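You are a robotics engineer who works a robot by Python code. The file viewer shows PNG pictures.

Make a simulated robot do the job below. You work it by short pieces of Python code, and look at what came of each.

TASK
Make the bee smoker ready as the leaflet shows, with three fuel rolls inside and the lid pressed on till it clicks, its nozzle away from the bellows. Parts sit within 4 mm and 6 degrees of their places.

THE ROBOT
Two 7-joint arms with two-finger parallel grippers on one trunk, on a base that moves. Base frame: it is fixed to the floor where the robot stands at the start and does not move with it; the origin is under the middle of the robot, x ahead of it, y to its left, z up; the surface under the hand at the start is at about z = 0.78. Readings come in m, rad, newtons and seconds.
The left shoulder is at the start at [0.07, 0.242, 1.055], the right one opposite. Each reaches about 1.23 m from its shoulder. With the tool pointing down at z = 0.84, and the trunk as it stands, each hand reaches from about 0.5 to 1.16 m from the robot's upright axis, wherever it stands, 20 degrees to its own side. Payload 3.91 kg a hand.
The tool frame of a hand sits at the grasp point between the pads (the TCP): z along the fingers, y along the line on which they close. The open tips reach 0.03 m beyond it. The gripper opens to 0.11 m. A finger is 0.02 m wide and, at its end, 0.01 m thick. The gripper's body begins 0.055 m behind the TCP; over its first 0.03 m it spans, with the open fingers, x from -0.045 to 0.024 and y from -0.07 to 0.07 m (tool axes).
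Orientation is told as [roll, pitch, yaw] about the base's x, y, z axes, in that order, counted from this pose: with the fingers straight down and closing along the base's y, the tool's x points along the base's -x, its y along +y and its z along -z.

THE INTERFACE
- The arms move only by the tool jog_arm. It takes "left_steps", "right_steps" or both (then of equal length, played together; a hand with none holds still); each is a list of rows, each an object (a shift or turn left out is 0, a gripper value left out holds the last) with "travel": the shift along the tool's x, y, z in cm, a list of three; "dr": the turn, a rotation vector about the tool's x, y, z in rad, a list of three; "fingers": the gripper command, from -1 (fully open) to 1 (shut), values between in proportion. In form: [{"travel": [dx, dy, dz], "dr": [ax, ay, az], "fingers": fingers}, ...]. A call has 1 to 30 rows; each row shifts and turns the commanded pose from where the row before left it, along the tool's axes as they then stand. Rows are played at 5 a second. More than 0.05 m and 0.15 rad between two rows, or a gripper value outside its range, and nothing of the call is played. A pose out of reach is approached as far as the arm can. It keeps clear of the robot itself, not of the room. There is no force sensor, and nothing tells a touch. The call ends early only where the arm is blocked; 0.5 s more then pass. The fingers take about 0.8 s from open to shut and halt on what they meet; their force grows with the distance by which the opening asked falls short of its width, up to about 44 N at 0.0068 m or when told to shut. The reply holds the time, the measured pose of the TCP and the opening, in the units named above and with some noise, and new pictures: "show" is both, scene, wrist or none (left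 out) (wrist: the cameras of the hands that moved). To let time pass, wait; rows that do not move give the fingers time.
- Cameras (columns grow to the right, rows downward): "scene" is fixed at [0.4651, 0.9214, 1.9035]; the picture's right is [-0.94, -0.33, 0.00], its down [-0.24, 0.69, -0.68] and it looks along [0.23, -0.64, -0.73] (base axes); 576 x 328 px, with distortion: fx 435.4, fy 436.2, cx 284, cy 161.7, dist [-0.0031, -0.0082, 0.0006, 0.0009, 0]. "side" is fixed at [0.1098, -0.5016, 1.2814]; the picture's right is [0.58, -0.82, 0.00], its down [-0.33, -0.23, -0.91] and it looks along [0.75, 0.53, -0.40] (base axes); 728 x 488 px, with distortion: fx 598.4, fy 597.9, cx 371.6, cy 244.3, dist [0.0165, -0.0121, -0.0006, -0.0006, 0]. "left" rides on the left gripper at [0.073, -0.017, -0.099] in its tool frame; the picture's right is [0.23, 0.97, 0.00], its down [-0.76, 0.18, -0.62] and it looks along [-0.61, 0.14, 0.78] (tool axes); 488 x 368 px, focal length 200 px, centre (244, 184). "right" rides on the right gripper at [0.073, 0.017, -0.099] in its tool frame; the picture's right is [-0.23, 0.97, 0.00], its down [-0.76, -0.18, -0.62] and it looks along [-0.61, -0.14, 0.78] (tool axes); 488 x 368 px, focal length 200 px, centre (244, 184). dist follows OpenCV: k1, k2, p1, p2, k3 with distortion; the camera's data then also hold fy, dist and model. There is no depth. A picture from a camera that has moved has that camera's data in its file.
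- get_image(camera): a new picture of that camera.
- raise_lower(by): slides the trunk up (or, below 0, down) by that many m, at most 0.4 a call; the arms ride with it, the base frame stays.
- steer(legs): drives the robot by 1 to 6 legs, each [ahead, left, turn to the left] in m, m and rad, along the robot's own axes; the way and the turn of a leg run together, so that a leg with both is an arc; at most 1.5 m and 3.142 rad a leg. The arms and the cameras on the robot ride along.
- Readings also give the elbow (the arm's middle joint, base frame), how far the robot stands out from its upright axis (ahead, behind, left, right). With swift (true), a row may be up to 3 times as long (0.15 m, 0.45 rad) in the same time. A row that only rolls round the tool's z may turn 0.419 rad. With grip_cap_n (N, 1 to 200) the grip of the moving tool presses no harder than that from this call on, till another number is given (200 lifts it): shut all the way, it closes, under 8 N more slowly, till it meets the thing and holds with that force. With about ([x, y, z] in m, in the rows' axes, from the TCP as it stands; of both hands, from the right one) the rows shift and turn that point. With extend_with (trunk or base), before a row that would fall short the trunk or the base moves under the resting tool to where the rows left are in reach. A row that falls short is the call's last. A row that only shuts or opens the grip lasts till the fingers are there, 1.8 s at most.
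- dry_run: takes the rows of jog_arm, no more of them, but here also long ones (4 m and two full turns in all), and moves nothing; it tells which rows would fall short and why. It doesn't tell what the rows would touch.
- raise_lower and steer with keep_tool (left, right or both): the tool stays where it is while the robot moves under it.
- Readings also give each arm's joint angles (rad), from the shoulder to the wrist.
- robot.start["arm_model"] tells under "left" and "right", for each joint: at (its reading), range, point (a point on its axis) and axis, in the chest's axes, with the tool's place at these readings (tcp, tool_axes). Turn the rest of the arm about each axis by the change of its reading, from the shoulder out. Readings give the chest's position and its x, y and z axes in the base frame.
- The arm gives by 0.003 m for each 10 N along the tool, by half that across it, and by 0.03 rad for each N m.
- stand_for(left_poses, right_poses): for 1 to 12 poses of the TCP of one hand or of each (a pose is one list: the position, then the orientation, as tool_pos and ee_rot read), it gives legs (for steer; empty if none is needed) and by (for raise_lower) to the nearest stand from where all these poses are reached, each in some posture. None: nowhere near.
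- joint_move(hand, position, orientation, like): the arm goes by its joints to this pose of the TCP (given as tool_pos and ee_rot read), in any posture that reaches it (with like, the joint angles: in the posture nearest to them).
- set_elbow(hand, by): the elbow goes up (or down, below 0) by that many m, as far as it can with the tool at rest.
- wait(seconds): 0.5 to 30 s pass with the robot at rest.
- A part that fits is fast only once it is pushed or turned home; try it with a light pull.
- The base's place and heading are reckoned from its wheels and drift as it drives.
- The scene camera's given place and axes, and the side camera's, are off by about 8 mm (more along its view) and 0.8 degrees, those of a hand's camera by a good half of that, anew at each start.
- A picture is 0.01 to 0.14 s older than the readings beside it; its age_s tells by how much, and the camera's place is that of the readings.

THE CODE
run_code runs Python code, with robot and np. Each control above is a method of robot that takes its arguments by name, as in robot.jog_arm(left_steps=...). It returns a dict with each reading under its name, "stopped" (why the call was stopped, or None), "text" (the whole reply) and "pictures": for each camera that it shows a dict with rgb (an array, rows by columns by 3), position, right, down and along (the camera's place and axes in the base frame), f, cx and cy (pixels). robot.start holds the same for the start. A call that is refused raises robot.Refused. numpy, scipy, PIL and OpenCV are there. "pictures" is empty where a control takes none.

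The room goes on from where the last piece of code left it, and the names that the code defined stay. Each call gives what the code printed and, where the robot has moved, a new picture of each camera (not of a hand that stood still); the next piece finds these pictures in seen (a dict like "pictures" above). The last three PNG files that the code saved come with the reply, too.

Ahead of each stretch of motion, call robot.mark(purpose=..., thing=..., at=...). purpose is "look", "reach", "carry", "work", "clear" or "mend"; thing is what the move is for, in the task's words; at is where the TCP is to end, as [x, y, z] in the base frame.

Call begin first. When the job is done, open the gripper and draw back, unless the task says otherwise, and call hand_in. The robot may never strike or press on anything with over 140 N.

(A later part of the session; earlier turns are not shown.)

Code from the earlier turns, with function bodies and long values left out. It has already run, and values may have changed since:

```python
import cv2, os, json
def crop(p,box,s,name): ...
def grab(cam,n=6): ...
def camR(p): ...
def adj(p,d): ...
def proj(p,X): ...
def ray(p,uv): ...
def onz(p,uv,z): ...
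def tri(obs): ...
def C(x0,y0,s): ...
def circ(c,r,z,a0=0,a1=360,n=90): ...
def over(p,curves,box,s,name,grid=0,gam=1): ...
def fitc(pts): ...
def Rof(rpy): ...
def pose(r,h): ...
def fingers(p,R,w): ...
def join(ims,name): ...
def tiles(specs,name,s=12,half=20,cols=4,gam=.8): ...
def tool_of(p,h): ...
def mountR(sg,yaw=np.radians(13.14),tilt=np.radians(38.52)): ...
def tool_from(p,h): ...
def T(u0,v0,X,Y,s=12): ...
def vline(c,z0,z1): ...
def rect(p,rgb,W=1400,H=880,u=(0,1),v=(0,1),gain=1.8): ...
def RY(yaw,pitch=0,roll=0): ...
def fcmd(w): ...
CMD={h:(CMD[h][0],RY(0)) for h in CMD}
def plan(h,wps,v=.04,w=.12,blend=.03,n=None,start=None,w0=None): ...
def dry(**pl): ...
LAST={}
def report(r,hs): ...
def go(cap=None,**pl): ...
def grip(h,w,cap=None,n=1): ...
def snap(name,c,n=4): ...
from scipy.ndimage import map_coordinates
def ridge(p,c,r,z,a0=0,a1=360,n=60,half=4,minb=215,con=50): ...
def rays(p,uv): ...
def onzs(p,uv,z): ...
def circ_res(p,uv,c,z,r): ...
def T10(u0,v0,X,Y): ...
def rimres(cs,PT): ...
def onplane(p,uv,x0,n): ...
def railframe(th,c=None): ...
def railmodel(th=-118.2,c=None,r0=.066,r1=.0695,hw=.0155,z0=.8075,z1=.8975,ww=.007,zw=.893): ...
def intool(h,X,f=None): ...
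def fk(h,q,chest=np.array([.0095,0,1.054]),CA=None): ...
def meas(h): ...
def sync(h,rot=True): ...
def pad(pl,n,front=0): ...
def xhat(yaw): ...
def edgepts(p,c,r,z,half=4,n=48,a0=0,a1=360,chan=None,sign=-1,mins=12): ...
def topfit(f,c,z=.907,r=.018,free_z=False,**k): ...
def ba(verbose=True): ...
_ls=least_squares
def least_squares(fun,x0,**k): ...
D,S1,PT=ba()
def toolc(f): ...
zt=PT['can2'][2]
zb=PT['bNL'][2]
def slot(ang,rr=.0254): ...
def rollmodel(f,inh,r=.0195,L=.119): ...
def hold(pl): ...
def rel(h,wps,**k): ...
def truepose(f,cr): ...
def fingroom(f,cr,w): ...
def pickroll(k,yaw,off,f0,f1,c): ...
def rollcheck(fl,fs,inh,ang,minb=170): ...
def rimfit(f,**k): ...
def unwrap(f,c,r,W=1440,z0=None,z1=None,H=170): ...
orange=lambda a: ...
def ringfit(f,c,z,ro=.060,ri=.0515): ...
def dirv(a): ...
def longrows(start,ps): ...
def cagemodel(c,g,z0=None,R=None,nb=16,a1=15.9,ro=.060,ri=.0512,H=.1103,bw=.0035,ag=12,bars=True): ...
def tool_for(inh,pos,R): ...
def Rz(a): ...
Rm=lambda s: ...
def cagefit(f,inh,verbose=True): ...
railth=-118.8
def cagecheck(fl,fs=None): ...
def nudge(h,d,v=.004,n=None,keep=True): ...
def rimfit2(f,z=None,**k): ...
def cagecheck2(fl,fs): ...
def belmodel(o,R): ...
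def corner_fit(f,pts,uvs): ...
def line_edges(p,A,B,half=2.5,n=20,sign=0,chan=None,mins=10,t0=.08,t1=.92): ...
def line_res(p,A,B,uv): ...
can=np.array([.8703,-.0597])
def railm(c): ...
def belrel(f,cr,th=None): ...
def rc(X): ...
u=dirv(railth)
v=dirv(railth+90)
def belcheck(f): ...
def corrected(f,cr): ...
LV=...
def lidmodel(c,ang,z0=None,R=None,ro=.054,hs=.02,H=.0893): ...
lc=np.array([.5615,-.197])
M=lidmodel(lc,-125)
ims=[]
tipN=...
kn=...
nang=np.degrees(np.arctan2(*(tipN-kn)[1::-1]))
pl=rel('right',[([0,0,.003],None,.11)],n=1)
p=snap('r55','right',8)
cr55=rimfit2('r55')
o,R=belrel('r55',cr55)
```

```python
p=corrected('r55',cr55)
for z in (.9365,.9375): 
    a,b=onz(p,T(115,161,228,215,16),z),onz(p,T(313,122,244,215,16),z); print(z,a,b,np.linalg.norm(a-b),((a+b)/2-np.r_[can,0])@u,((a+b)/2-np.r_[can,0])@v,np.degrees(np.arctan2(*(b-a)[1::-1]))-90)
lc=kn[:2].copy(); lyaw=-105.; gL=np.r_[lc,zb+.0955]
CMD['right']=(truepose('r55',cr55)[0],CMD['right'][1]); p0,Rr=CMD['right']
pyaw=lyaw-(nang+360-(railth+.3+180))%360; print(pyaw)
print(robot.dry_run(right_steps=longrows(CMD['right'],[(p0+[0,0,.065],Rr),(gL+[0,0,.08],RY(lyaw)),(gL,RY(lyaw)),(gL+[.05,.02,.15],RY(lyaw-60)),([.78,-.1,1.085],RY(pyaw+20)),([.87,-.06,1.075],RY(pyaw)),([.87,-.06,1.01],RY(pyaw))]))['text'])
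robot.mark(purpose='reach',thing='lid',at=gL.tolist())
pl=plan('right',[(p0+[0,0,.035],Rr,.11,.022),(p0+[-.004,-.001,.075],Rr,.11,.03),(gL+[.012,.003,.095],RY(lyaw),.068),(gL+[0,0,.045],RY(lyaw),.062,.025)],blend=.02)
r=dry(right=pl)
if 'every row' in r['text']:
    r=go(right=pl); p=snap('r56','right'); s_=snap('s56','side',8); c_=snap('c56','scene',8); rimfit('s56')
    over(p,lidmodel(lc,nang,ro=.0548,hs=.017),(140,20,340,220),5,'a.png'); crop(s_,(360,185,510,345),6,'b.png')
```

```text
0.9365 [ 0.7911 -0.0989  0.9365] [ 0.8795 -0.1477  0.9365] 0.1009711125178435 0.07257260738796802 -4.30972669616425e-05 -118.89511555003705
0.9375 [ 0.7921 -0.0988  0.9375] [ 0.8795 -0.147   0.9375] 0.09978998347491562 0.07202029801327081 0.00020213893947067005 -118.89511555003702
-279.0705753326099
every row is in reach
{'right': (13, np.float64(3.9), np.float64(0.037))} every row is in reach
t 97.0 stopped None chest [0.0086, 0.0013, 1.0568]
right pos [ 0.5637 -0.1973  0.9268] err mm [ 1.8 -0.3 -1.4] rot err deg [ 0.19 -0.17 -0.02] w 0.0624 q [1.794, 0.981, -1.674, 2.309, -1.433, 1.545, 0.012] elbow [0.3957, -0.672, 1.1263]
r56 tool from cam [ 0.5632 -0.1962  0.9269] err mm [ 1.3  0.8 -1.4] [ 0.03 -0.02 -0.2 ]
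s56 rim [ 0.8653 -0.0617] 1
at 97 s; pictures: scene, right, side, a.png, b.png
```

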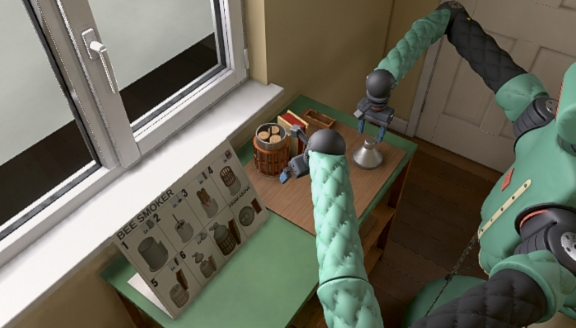

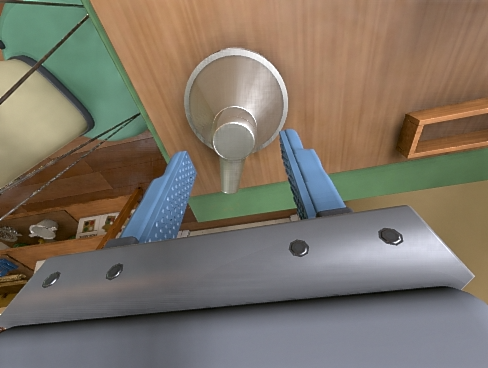

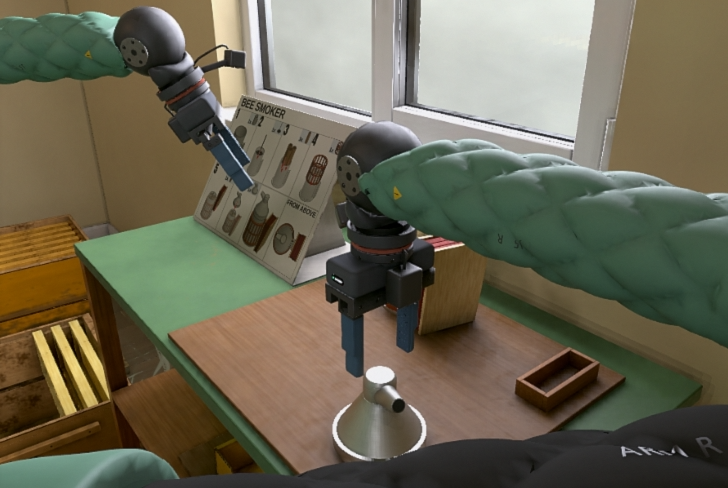

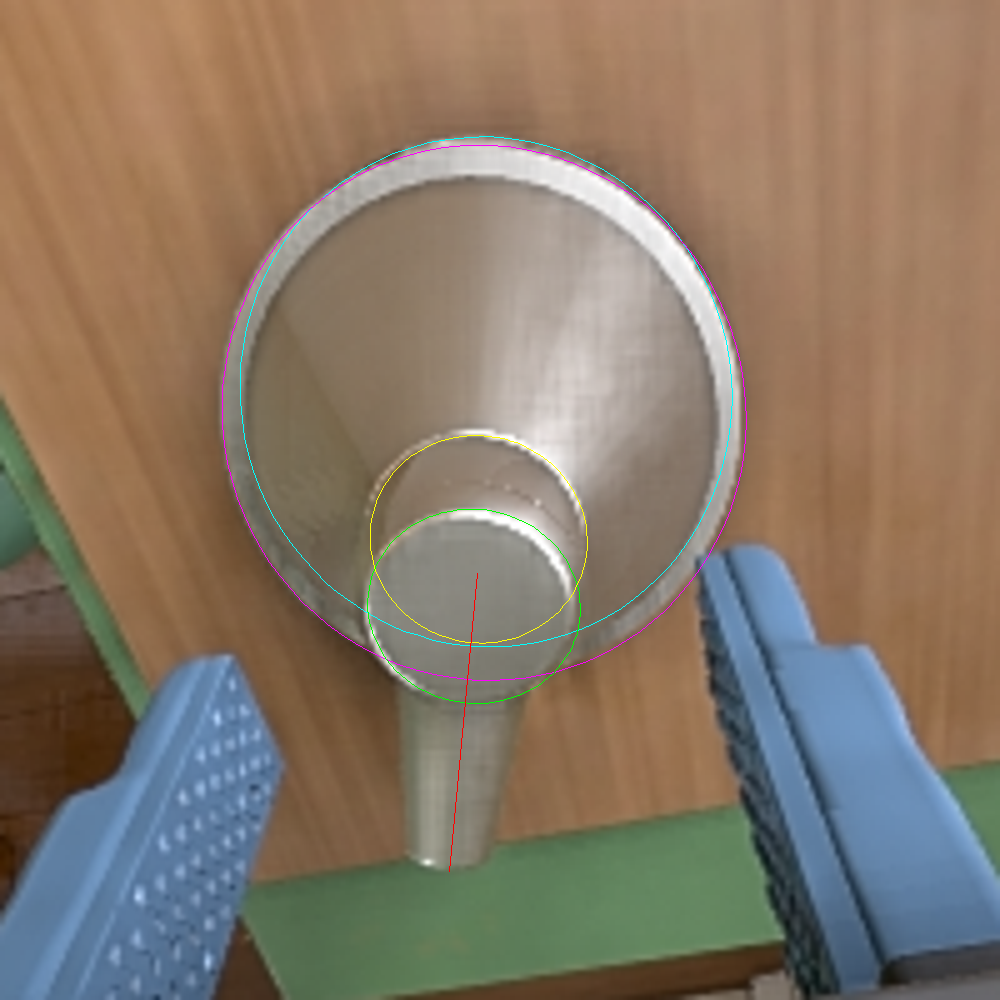

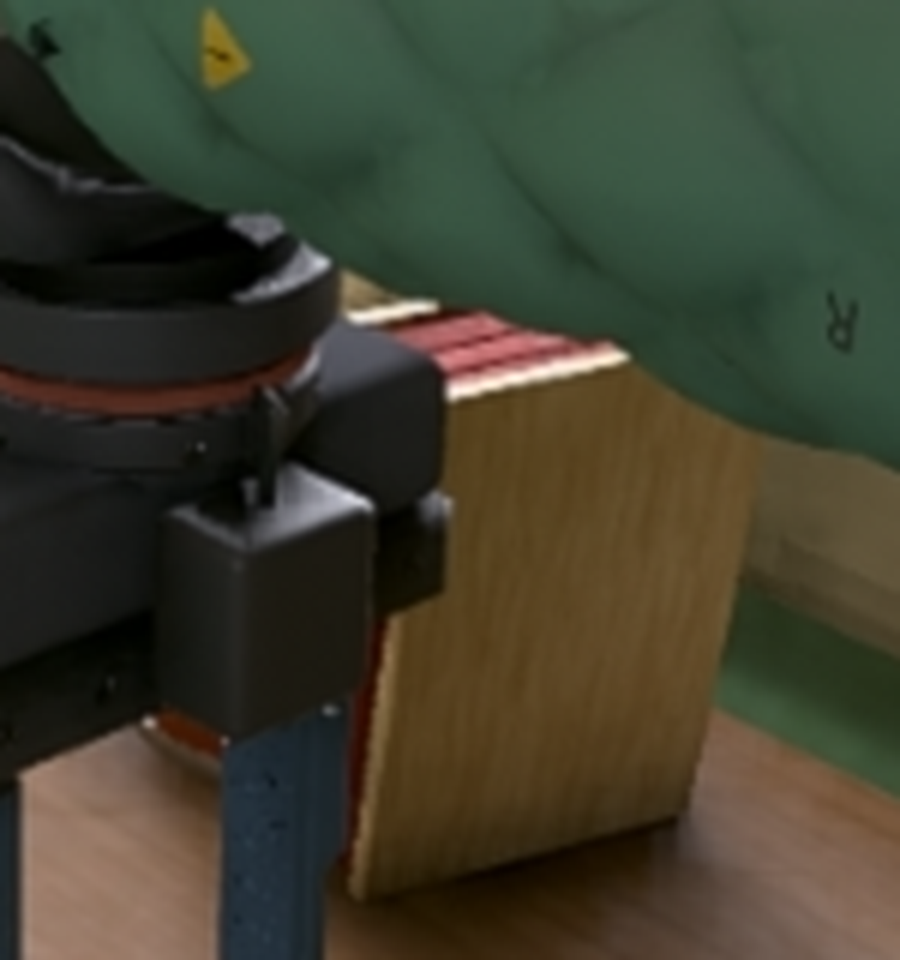

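```python
HS=.017
def lidfit(f,c,z,ro=.0548,ri=.0495,freer=False):
    p=S1[f]; q=np.r_[c[:2],z,ro,ri]
    for hf in [3,2,1.5]:
        ch=lambda a:a[...,2]
        uo=edgepts(p,q[:2],q[3],q[2],half=hf,n=120,sign=-1,mins=15,chan=ch); ui=edgepts(p,q[:2],q[4],q[2],half=hf,n=120,sign=1,mins=15,chan=ch)
        s=_ls(lambda q:np.r_[circ_res(p,uo,q[:2],q[2],q[3]),circ_res(p,ui,q[:2],q[2],q[4]),(q[2]-z)/(.00003 if freer else .002),(q[3:]-[ro,ri])/(.01 if freer else .00001)],q,loss='cauchy',f_scale=.3,x_scale=.001); q=s.x
    print(f,'lid',q,len(uo),len(ui),np.round(np.median(np.abs(s.fun)),2)); return q
q=lidfit('r56',lc,zb+HS,freer=True); q2=lidfit('s46',lc,zb+HS,freer=True)
tp,tR=toolc('r56'); CMD['right']=(tp-np.r_[q[:2]-lc,0],RY(lyaw))
pl=plan('right',[(gL+[0,0,.025],RY(lyaw),.058),(gL,RY(lyaw),.05)],v=.018,blend=.01)
r=go(right=pl); p=snap('r57','right'); q=lidfit('r57',lc,zb+HS,q[3],q[4]); tp,tR=toolc('r57'); print('lid in tool',(q[:3]-tp)@tR)
over(p,lidmodel(q[:2],nang,z0=q[2]-HS,ro=.0548,hs=.017),(140,20,340,240),4.5,'a.png')
```

```text
r56 lid [ 0.5615 -0.1962  0.8047  0.0544  0.0497] 104 86 0.1
s46 lid [ 0.5606 -0.1971  0.8047  0.0547  0.0496] 89 83 0.11
t 98.6 stopped None chest [0.0087, 0.0013, 1.0568]
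right pos [ 0.5614 -0.198   0.8845] err mm [-0.5 -1.   1.3] rot err deg [ 0.1   0.15 -0.08] w 0.05 q [1.731, 0.986, -1.702, 2.318, -1.51, 1.51, 0.019] elbow [0.3984, -0.6717, 1.1047]
r57 tool from cam [ 0.561  -0.1976  0.8855] err mm [-0.8 -0.6  2.3] [ 0.13 -0.07 -0.09]
r57 lid [ 0.5607 -0.1966  0.806   0.0544  0.0497] 78 74 0.08
lid in tool [ 0.0007 -0.0006  0.0795]
at 99 s; pictures: scene, right, side, a.png
```

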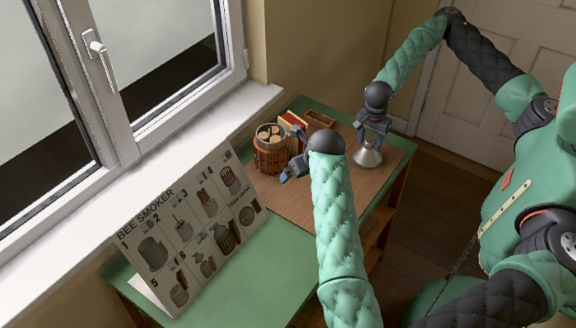

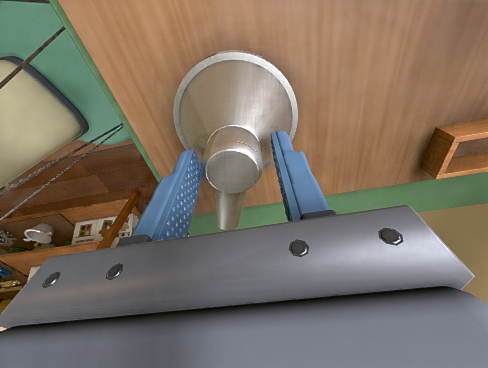

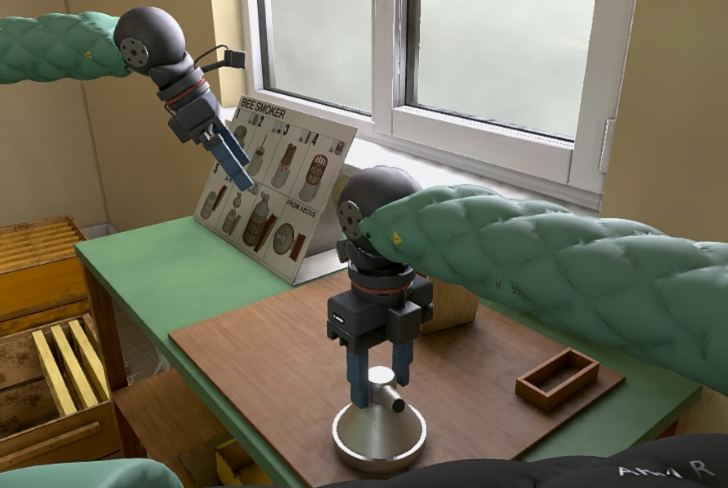

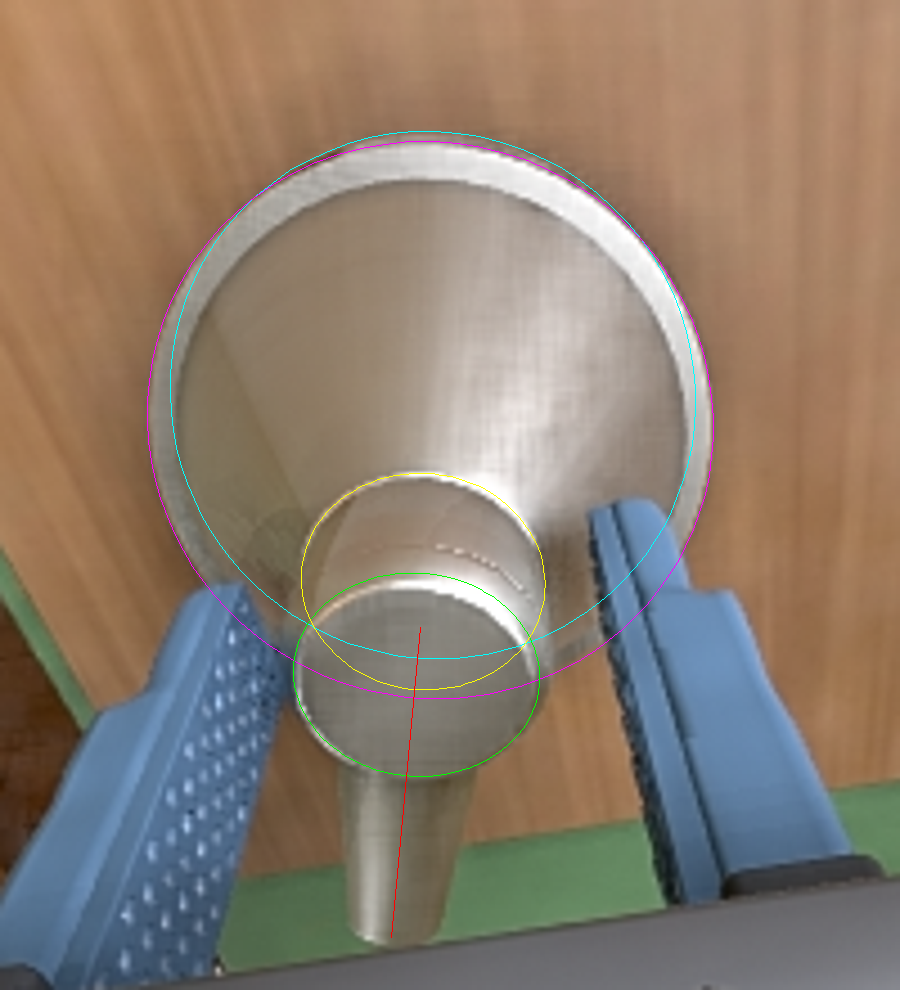

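```python
grip('right',0,cap=200); p=snap('r58','right',8); q=lidfit('r58',lc,zb+HS,.0544,.0497); tp,tR=toolc('r58')
lid_in=(tR.T@(q[:3]-[0,0,HS]-tp),tR.T@Rz(nang)); print('lid in tool',lid_in[0])
if .034<LAST['right_gripper_width']<.041:
    ntar=railth+.2+180
    CMD['right']=(tp-(q[:3]-np.r_[lc,zb+HS])*[0,0,1],tR); p0=CMD['right'][0]
    e,Re=tool_for(lid_in,np.r_[can,.975],Rz(ntar)); Rk=lambda a:Rz(a)@tR
    robot.mark(purpose='carry',thing='lid',at=(e-[0,0,.05]).tolist())
    pl=hold(plan('right',[(p0+[.002,0,.035],Rk(-4),None,.02),(p0+[.07,.03,.15],Rk(-58)),(e+[-.13,-.055,.012],Rk(-118)),(e+[-.012,-.005,.006],Rk(-168)),(e,Re,None,.01)],blend=.04,w=.142))
    print([np.round(a+Ra@lid_in[0],3).tolist() for a,Ra,_ in pl['tr']])
    r=dry(right=pl)
    if 'every row' in r['text']:
        r=go(right=pl); p=snap('r59','right',8); s_=snap('s59','side',8); c_=snap('c59','scene',8); tp,tR=toolc('r59'); lp,lR=tp+tR@lid_in[0],tR@lid_in[1]
        over(p,lidmodel(lp[:2],0,z0=lp[2],R=lR,ro=.0548,hs=.017)+[circ(can,.06,.904)],(130,0,350,240),4.3,'a.png')
```

```text
t 99.6 stopped None chest [0.0097, 0.0004, 1.0572]
right pos [ 0.5615 -0.1978  0.8848] err mm [-0.4 -0.8  1.6] rot err deg [ 0.    0.24 -0.08] w 0.0366 q [1.747, 0.983, -1.716, 2.318, -1.503, 1.503, 0.017] elbow [0.3963, -0.6718, 1.1134]
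r58 tool from cam [ 0.5616 -0.198   0.8842] err mm [-0.3 -1.1  0.9] [ 0.02  0.16 -0.04]
r58 lid [ 0.5616 -0.1972  0.8047  0.0544  0.0497] 79 78 0.11
lid in tool [0.0008 0.0001 0.0965]
[[0.562, -0.197, 0.794], [0.563, -0.197, 0.81], [0.568, -0.195, 0.826], [0.578, -0.191, 0.846], [0.589, -0.186, 0.866], [0.6, -0.182, 0.883], [0.61, -0.177, 0.9], [0.62, -0.173, 0.916], [0.631, -0.168, 0.929], [0.644, -0.162, 0.94], [0.658, -0.155, 0.949], [0.673, -0.147, 0.956], [0.688, -0.14, 0.963], [0.703, -0.133, 0.97], [0.718, -0.126, 0.976], [0.734, -0.118, 0.981], [0.751, -0.11, 0.984], [0.768, -0.103, 0.985], [0.786, -0.095, 0.985], [0.805, -0.087, 0.984], [0.825, -0.079, 0.983], [0.847, -0.069, 0.981], [0.861, -0.064, 0.979], [0.868, -0.061, 0.976], [0.87, -0.06, 0.975]]
{'right': (25, np.float64(2.4), np.float64(0.141))} every row is in reach
t 105.1 stopped None chest [0.0115, 0.0017, 1.054]
right pos [ 0.8699 -0.0563  1.071 ] err mm [-0.3  2.6 -0.5] rot err deg [-0.11 -0.17  0.11] w 0.0366 q [2.014, 0.436, -1.845, 1.428, -1.176, 1.548, 2.662] elbow [0.5312, -0.4413, 1.2638]
r59 tool from cam [ 0.8687 -0.0567  1.0714] err mm [-1.5  2.2 -0.1] [-0.14 -0.17  0.1 ]
at 105 s; pictures: scene, right, side, a.png
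```

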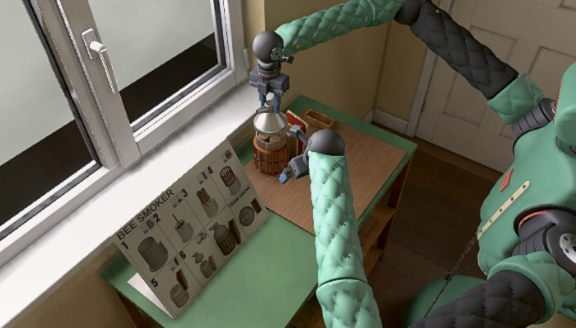

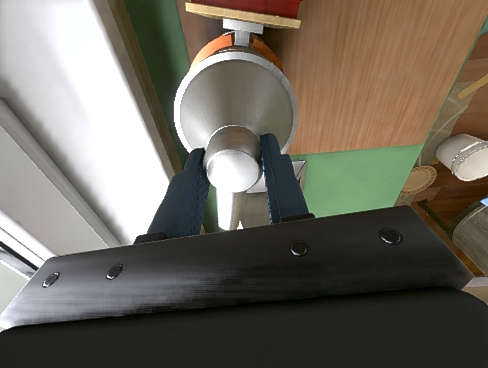

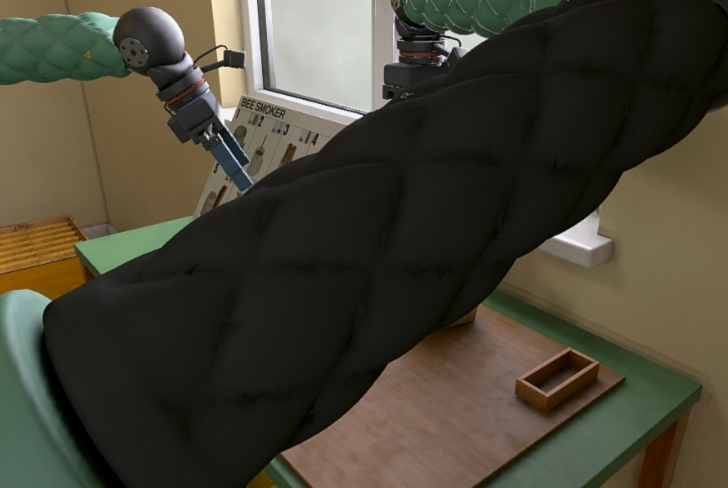

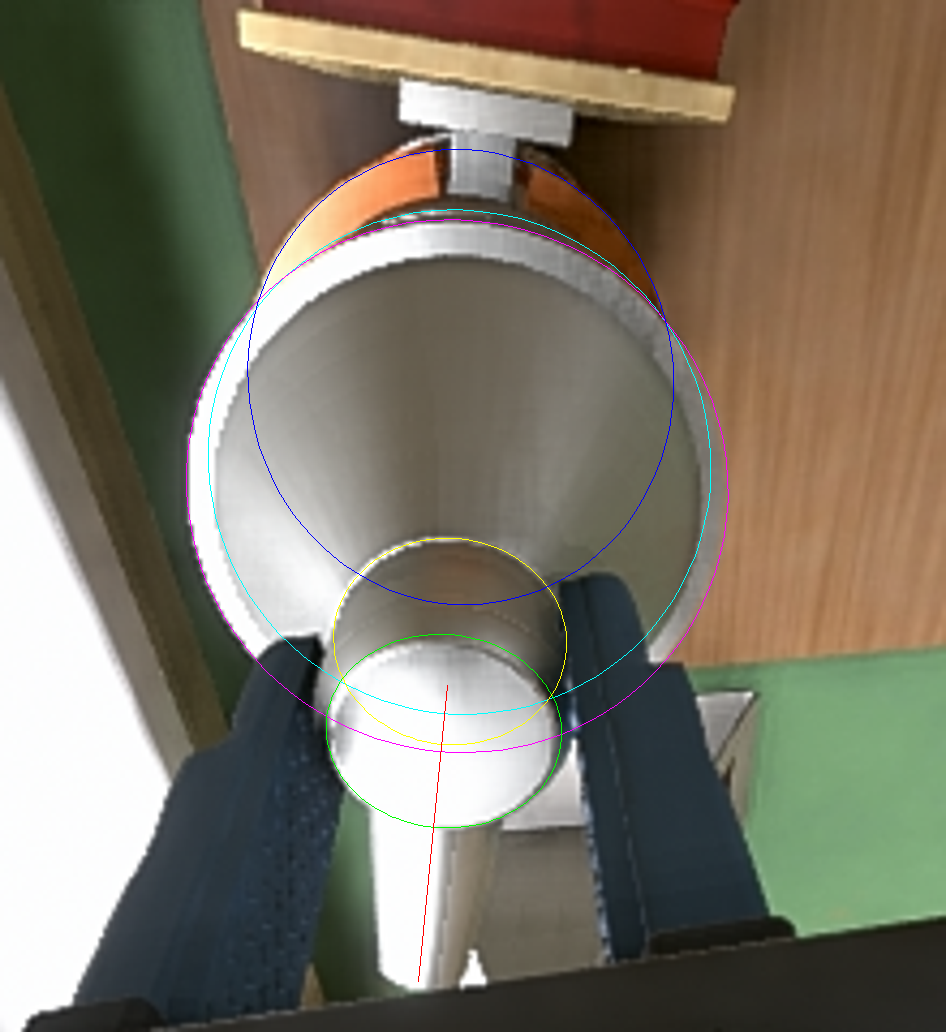

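```python
BC=np.array([[.8795,-.1473,.937],[.7917,-.0988,.937]])
def cagering(f,c0):
    p=S1[f]; q=np.r_[c0[:2],.904+c0[2]-zt]; z0=q[2]
    for hf in [3,2,1.5]:
        uo=np.vstack([edgepts(p,q[:2],.0602,q[2],half=hf,n=30,a0=a,a1=b,sign=-1,mins=20,chan=orange) for a,b in [(railth+15,railth+58),(railth-58,railth-15)]])
        s=_ls(lambda q:np.r_[circ_res(p,uo,q[:2],q[2],.0602),(q[2]-z0)/.0005],q,loss='cauchy',f_scale=.3,x_scale=.001); q=s.x
    print(f,'cage ring',q,len(uo),np.round(np.median(np.abs(s.fun)),2)); return q
for f in ['r48','r49','r50','r51']:
    c_r=rimfit2(f); print('   cage centre rel',np.round(1000*(cagering(f,c_r)-c_r),2))
p=S1['r59']; cq=cagering('r59',np.r_[can,zt]); print(proj(p,BC))
over(p,[BC[:1],BC[1:],circ(cq,.0602,cq[2]),circ(can,.05,zt)],(178,0,308,75),10,'a.png',gam=.8)
over(S1['c59'],lidmodel(lp[:2],0,z0=lp[2],R=lR,ro=.0548,hs=.017)[:2]+[circ(can,.05,zt)],(240,90,310,180),10,'b.png',gam=.8)
```

```text
r48 rim2 [ 0.8694 -0.0581  0.9383] 42 0.08
r48 cage ring [ 0.8702 -0.0586  0.9036] 46 0.18
   cage centre rel [  0.78  -0.57 -34.72]
r49 rim2 [ 0.8693 -0.0593  0.9383] 47 0.07
r49 cage ring [ 0.8701 -0.0598  0.9036] 43 0.12
   cage centre rel [  0.76  -0.45 -34.71]
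r50 rim2 [ 0.8709 -0.0593  0.9386] 48 0.06
r50 cage ring [ 0.8711 -0.0599  0.9039] 38 0.1
   cage centre rel [  0.15  -0.57 -34.7 ]
r51 rim2 [ 0.8702 -0.0594  0.9386] 50 0.1
r51 cage ring [ 0.8704 -0.0599  0.9039] 31 0.09
   cage centre rel [  0.25  -0.53 -34.71]
r59 cage ring [ 0.871  -0.0614  0.904 ] 44 0.3
[[186.403   10.072 ]
 [300.2703  28.6405]]
at 105 s; pictures: a.png, b.png
```

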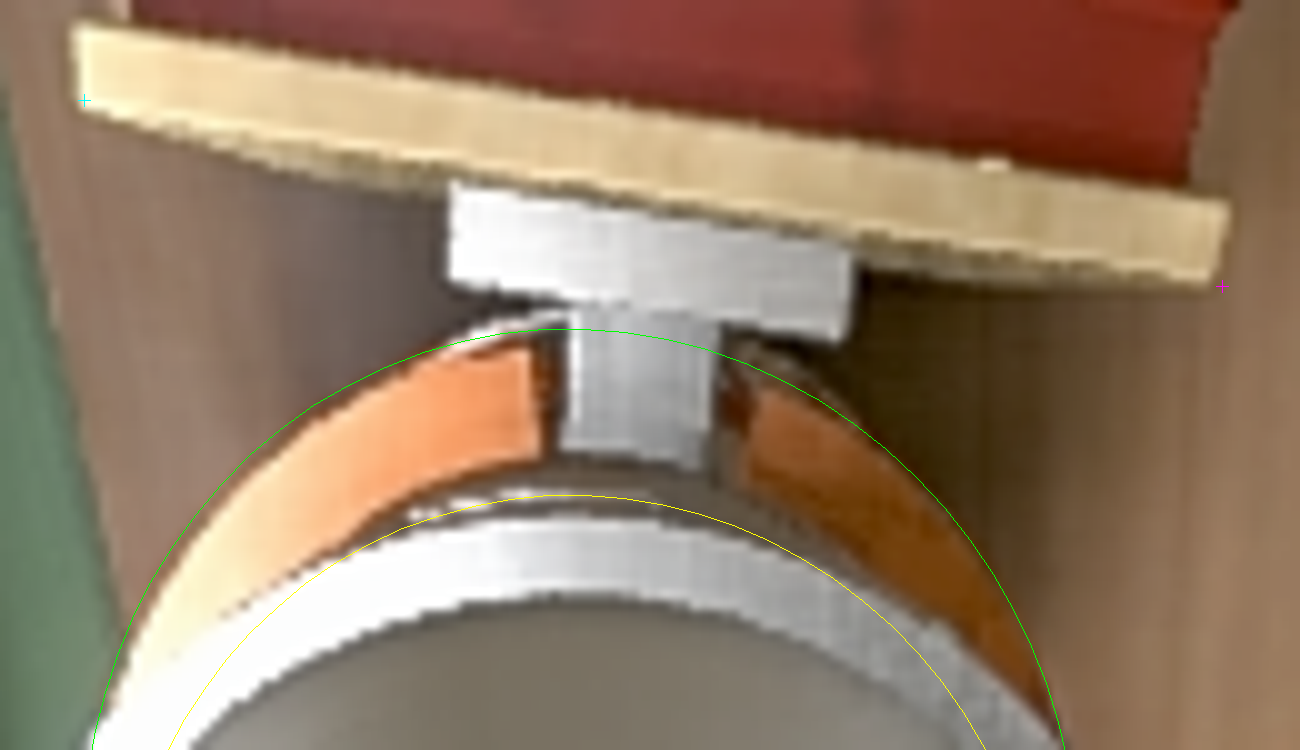

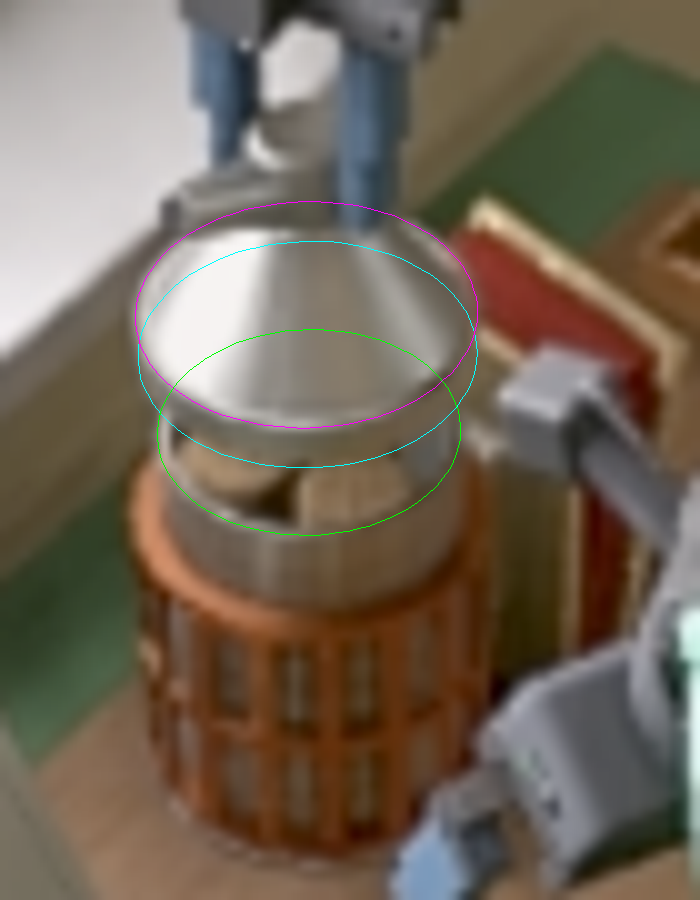

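```python
o3=np.r_[can,0]; LM=np.vstack([BC,o3+.0584*u+.0126*v+[0,0,.904],o3+.0584*u-.0124*v+[0,0,.904],o3+.0494*u+.0082*v+[0,0,.892],o3+.0494*u-.007*v+[0,0,.892]])
def resect(f,uvs,idx=None):
    X=LM if idx is None else LM[idx]
    s=_ls(lambda d:np.r_[(proj(S1[f],X+d)-uvs).ravel()/.35,d[2]/.0008],np.zeros(3),x_scale=.001); print('shift',np.round(1000*s.x,2),'res px',np.round(s.fun[:-1]*.35,1)); return np.r_[can,zt]+s.x
def lidrel(f,cr):
    tp,tR=toolc(f); lp,lR=tp+tR@lid_in[0],tR@lid_in[1]
    q=lidfit(f,lp+HS*lR[:,2],lp[2]+HS,.0544,.0497)
    print('lid bottom rel mm',np.round(1000*(lp-cr),2),'seen dev',np.round(1000*(q[:3]-lp-HS*lR[:,2]),2),'axis',lR[:,2],'nozzle',np.degrees(np.arctan2(lR[1,0],lR[0,0]))); return lp,lR
c10=C(178,0,10)
cr=resect('r59',np.array([c10(*q) for q in [(79,108),(1213,287),(529,347),(760,392),(561,448),(703,468)]])); lp,lR=lidrel('r59',cr)
```

```text
shift [ 0.49 -0.25 -0.83] res px [ 0.1 -0.7  0.2 -0.1 -0.4  0.5  0.2 -0.3  0.3  0.5 -0.5  0.5]
r59 lid [ 0.8691 -0.0578  0.992   0.0544  0.0497] 73 80 0.17
lid bottom rel mm [-1.69  2.22 37.05] seen dev [ 0.05 -0.07  0.06] axis [-0.0029  0.0024  1.    ] nozzle 61.50479452125324
at 105 s; pictures: none, as the robot has not moved
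```

```python
CMD['right']=(truepose('r59',cr)[0],CMD['right'][1])
pl=hold(rel('right',[([.001,-.0012,-.012],None,None,.009),([.001,-.0012,-.0305],None,None,.007)],blend=.003)); go(right=pl)
def lidview(f,name='a.png'):
    p=snap(f,'right',8); uv=proj(p,LM); x0=int(uv[:,0].min())-8; y0=max(0,int(uv[:,1].min())-10); print('crop origin',x0,y0,'scale 9')
    over(p,[x[None] for x in LM],(x0,y0,x0+152,y0+85),9,name,gam=.8); print(np.round((uv-[x0,y0])*9)); return C(x0,y0,9)
cv=lidview('r60')
```

```text
t 107.5 stopped None chest [0.0114, 0.0017, 1.0541]
right pos [ 0.8704 -0.0589  1.0429] err mm [ 1.1 -1.3  1.2] rot err deg [-0.11 -0.17  0.23] w 0.0366 q [1.99, 0.445, -1.855, 1.447, -1.199, 1.52, 2.667] elbow [0.5305, -0.4424, 1.2472]
r60 tool from cam [ 0.8708 -0.0591  1.0435] err mm [ 1.5 -1.5  1.8] [-0.09 -0.14  0.22]
crop origin 174 0 scale 9
[[  73.   94.]
 [1235.  286.]
 [ 526.  346.]
 [ 763.  383.]
 [ 563.  444.]
 [ 697.  465.]]
at 108 s; pictures: scene, right, side, a.png
```

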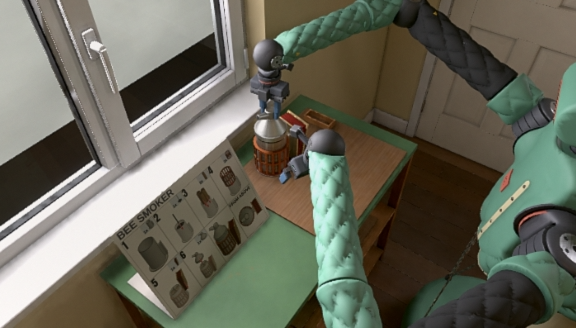

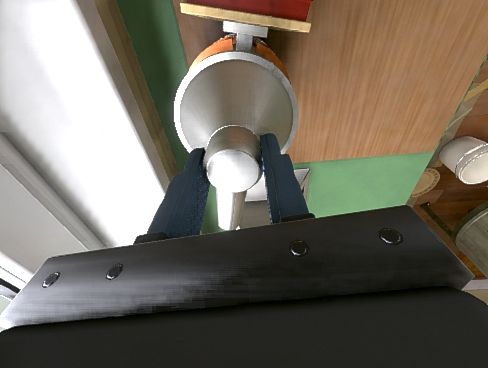

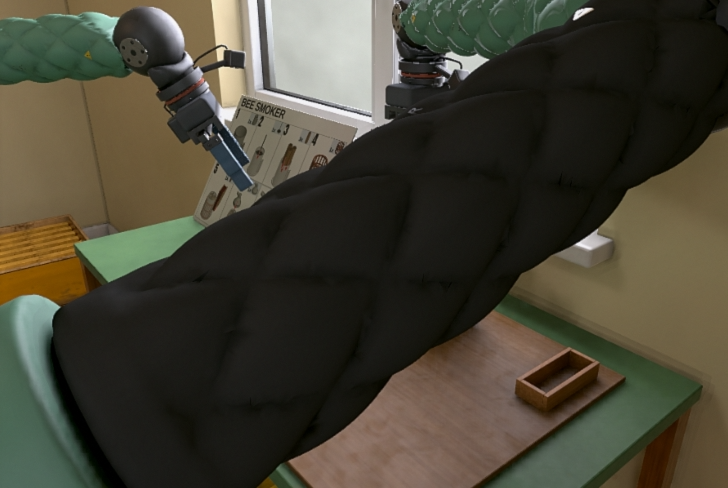

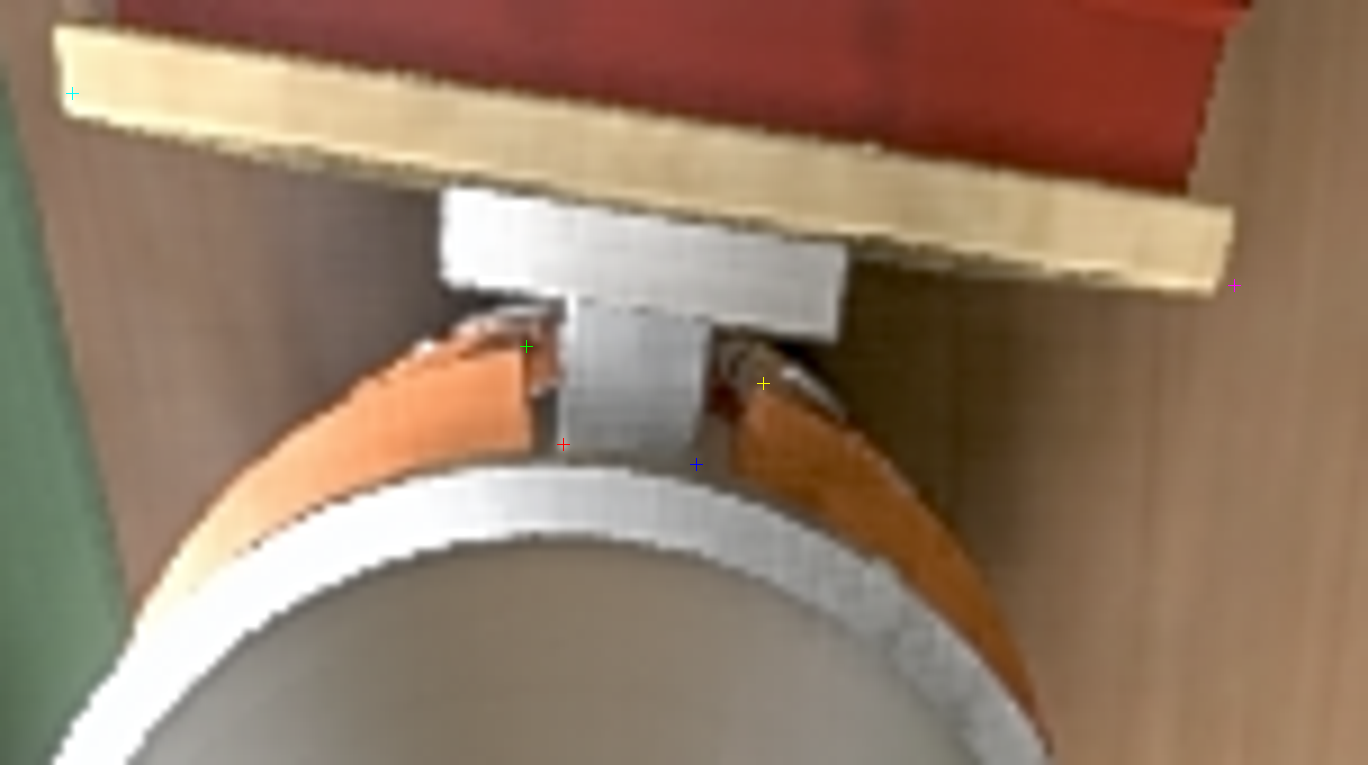

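```python
LM[0]=o3+.0716*u+.0499*v+[0,0,.938]; LM[1]=o3+.0716*u-.0494*v+[0,0,.938]
cr59=resect('r59',np.array([c10(*q) for q in [(79,108),(1213,287),(529,347),(760,392),(561,448),(703,468)]])); lidrel('r59',cr59)
uv60=np.array([cv(*q) for q in [(66,112),(1216,296),(520,349),(752,388)]])
cr=resect('r60',uv60,[0,1,2,3]); lp,lR=lidrel('r60',cr)
lidrel('r60',resect('r60',uv60[2:],[2,3]));lidrel('r60',resect('r60',uv60[:2],[0,1]))
c_=snap('c60','scene',12); dd=np.r_[can,zt]-cr
over(c_,[m+dd for m in lidmodel(lp[:2],0,z0=lp[2],R=lR,ro=.0545,hs=.017)[:2]]+[circ(can,.05,zt),circ(can,.06,.904)],(245,105,300,165),16,'b.png',gam=.8)
```

```text
shift [ 0.29 -0.49  0.05] res px [ 0.1 -0.1 -0.1  0.1 -0.3  0.2  0.3 -0.6  0.3  0.2 -0.4  0.3]
r59 lid [ 0.8691 -0.0578  0.992   0.0544  0.0497] 73 80 0.17
lid bottom rel mm [-1.49  2.47 36.16] seen dev [ 0.05 -0.07  0.06] axis [-0.0029  0.0024  1.    ] nozzle 61.50479452125324
shift [ 0.97 -0.01 -0.33] res px [-0.  -0.1  0.   0.1 -0.2  0.1  0.3 -0.1]
r60 lid [ 0.8711 -0.0601  0.9641  0.0544  0.0497] 77 79 0.17
lid bottom rel mm [-0.2  -0.39  8.69] seen dev [ 0.04 -0.07  0.04] axis [-0.0024  0.0016  1.    ] nozzle 61.615946274515736
shift [ 0.98 -0.03 -0.14] res px [-0.3  0.1  0.3 -0.1]
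r60 lid [ 0.8711 -0.0601  0.9641  0.0544  0.0497] 77 79 0.17
lid bottom rel mm [-0.21 -0.37  8.5 ] seen dev [ 0.04 -0.07  0.04] axis [-0.0024  0.0016  1.    ] nozzle 61.615946274515736
shift [ 0.97 -0.   -0.26] res px [-0.1 -0.1  0.1  0.1]
r60 lid [ 0.8711 -0.0601  0.9641  0.0544  0.0497] 77 79 0.17
lid bottom rel mm [-0.19 -0.4   8.62] seen dev [ 0.04 -0.07  0.04] axis [-0.0024  0.0016  1.    ] nozzle 61.615946274515736
at 108 s; pictures: b.png
```

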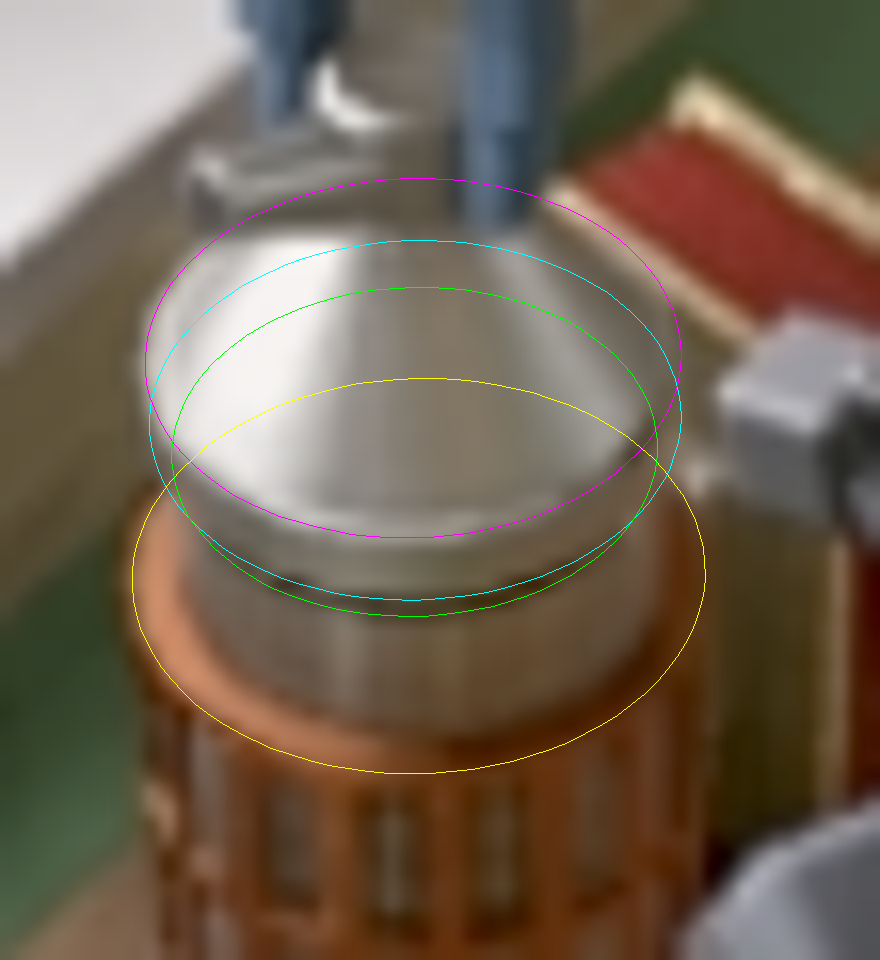

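```python
CMD['right']=(truepose('r60',cr)[0],CMD['right'][1])
nudge('right',[.0001,.0003,-.0075],v=.003); cv=lidview('r61')
```

```text
t 108.8 stopped None chest [0.0114, 0.0017, 1.054]
right pos [ 0.8694 -0.0593  1.0355] err mm [-0.5 -0.5 -0.9] rot err deg [-0.11 -0.17  0.23] w 0.0366 q [1.983, 0.447, -1.859, 1.456, -1.204, 1.51, 2.672] elbow [0.5355, -0.4418, 1.2494]
r61 tool from cam [ 0.8688 -0.0574  1.0351] err mm [-1.1  1.5 -1.3] [-0.09 -0.16  0.16]
crop origin 167 0 scale 9
[[  77.   85.]
 [1290.  281.]
 [ 560.  340.]
 [ 807.  378.]
 [ 600.  442.]
 [ 739.  463.]]
at 109 s; pictures: scene, right, side, a.png
```

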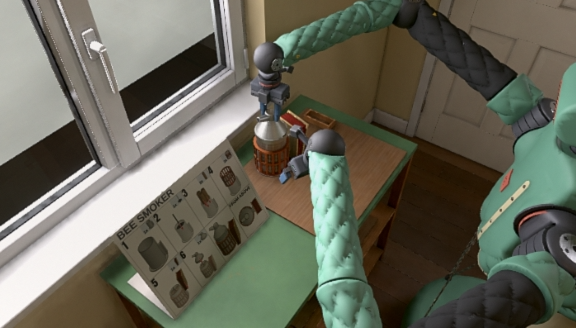

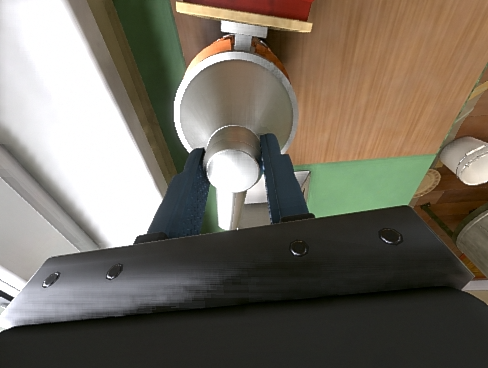

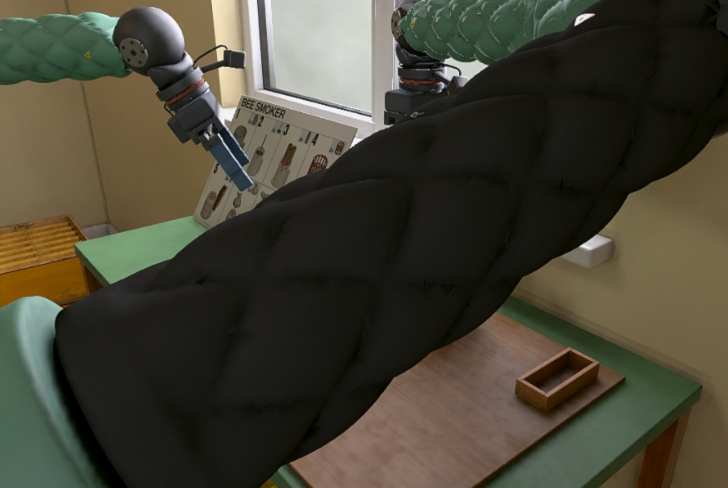

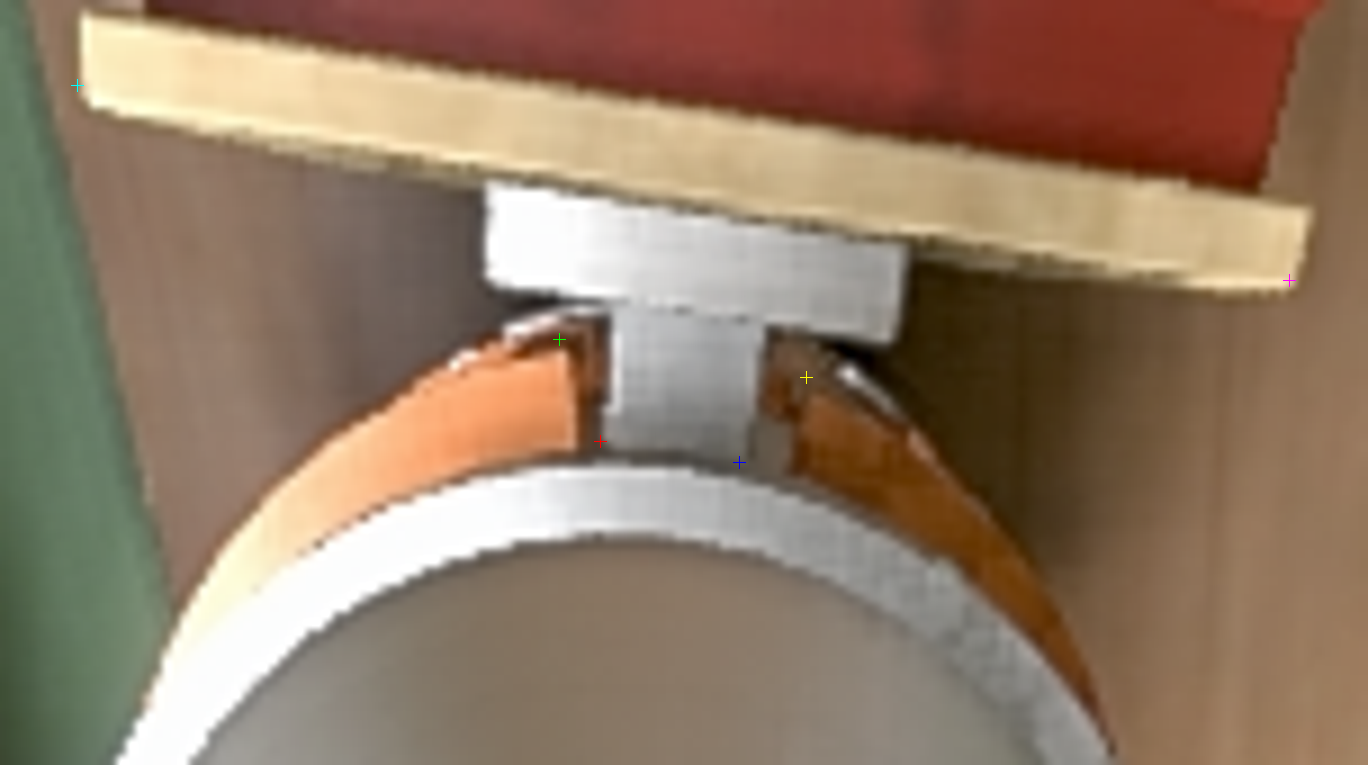

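```python
uv61=np.array([cv(*q) for q in [(86,104),(1293,294),(568,349),(808,392)]])
cr=resect('r61',uv61,[0,1,2,3]); lp,lR=lidrel('r61',cr)
def track(f0,uv0,f1,guess,half=7):
    g=lambda f:cv2.cvtColor(S1[f]['rgb'],cv2.COLOR_RGB2GRAY).astype(np.float32)
    a,b=g(f0),g(f1); out=[]
    for p0_,p1_ in zip(uv0,guess):
        ys,xs=np.mgrid[-half:half+1,-half:half+1]; A=map_coordinates(a,[p0_[1]+ys-.5,p0_[0]+xs-.5],order=1,mode='nearest'); A=(A-A.mean())/A.std()
        def res(q):
            B=map_coordinates(b,[q[1]+ys-.5,q[0]+xs-.5],order=1,mode='nearest'); return ((B-B.mean())/B.std()-A).ravel()
        best=min(((np.sum(res(p1_+[dx,dy])**2),dx,dy) for dx in range(-4,5) for dy in range(-4,5)))
        out.append(_ls(res,p1_+best[1:],diff_step=None,x_scale=1).x)
    return np.array(out)
def lidauto(f):
    if f not in S1: snap(f,'right',8)
    uv=track('r60',uv60,f,proj(S1[f],LM[:4])); cr=resect(f,uv,[0,1,2,3]); return (cr,)+lidrel(f,cr)
cr,lp,lR=lidauto('r61')
```

```text
shift [-0.08  1.11 -0.12] res px [ 0.1 -0.2 -0.1  0.2 -0.3  0.3  0.3 -0.3]
r61 lid [ 0.8691 -0.0584  0.9556  0.0544  0.0497] 77 79 0.18
lid bottom rel mm [-1.1   0.26 -0.01] seen dev [ 0.04 -0.08  0.05] axis [-0.0028  0.0015  1.    ] nozzle 61.557552753549814
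shift [-0.06  1.16 -0.61] res px [-0.1 -0.2  0.1 -0.  -0.2  0.2  0.2  0.1]
r61 lid [ 0.8691 -0.0584  0.9556  0.0544  0.0497] 77 79 0.18
lid bottom rel mm [-1.12  0.22  0.48] seen dev [ 0.04 -0.08  0.05] axis [-0.0028  0.0015  1.    ] nozzle 61.557552753549814
at 109 s; pictures: none, as the robot has not moved
```

```python
pl=hold(rel('right',[([.0009,-.0001,-.0005],None,None,.0007),([.001,-.0001,-.007],None,None,.0025)],blend=.0003,n=5)); go(right=pl); cr,lp,lR=lidauto('r62'); cv=lidview('r62')
```

```text
t 110.1 stopped None chest [0.0115, 0.0017, 1.054]
right pos [ 0.8713 -0.0596  1.0278] err mm [ 0.4 -0.7 -1.6] rot err deg [-0.11 -0.17  0.23] w 0.0366 q [1.974, 0.447, -1.861, 1.456, -1.21, 1.503, 2.674] elbow [0.5379, -0.4464, 1.242]
r62 tool from cam [ 0.8704 -0.0579  1.0283] err mm [-0.5  1.  -1.1] [ 0.01 -0.01  0.16]
shift [ 0.02  0.85 -0.31] res px [-0.1 -0.1 -0.1 -0.3 -0.3  0.3  0.6  0.1]
r62 lid [ 0.8705 -0.0587  0.9488  0.0544  0.0497] 77 80 0.16
lid bottom rel mm [ 0.17  0.17 -6.58] seen dev [ 0.01 -0.06  0.01] axis [-0.0001 -0.0002  1.    ] nozzle 61.55843356023359
r62 tool from cam [ 0.8704 -0.0579  1.0283] err mm [-0.5  1.  -1.1] [ 0.01 -0.01  0.16]
crop origin 166 0 scale 9
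[[  80.   77.]
 [1338.  280.]
 [ 578.  341.]
 [ 832.  380.]
 [ 619.  446.]
 [ 761.  467.]]
at 110 s; pictures: scene, right, side, a.png
```

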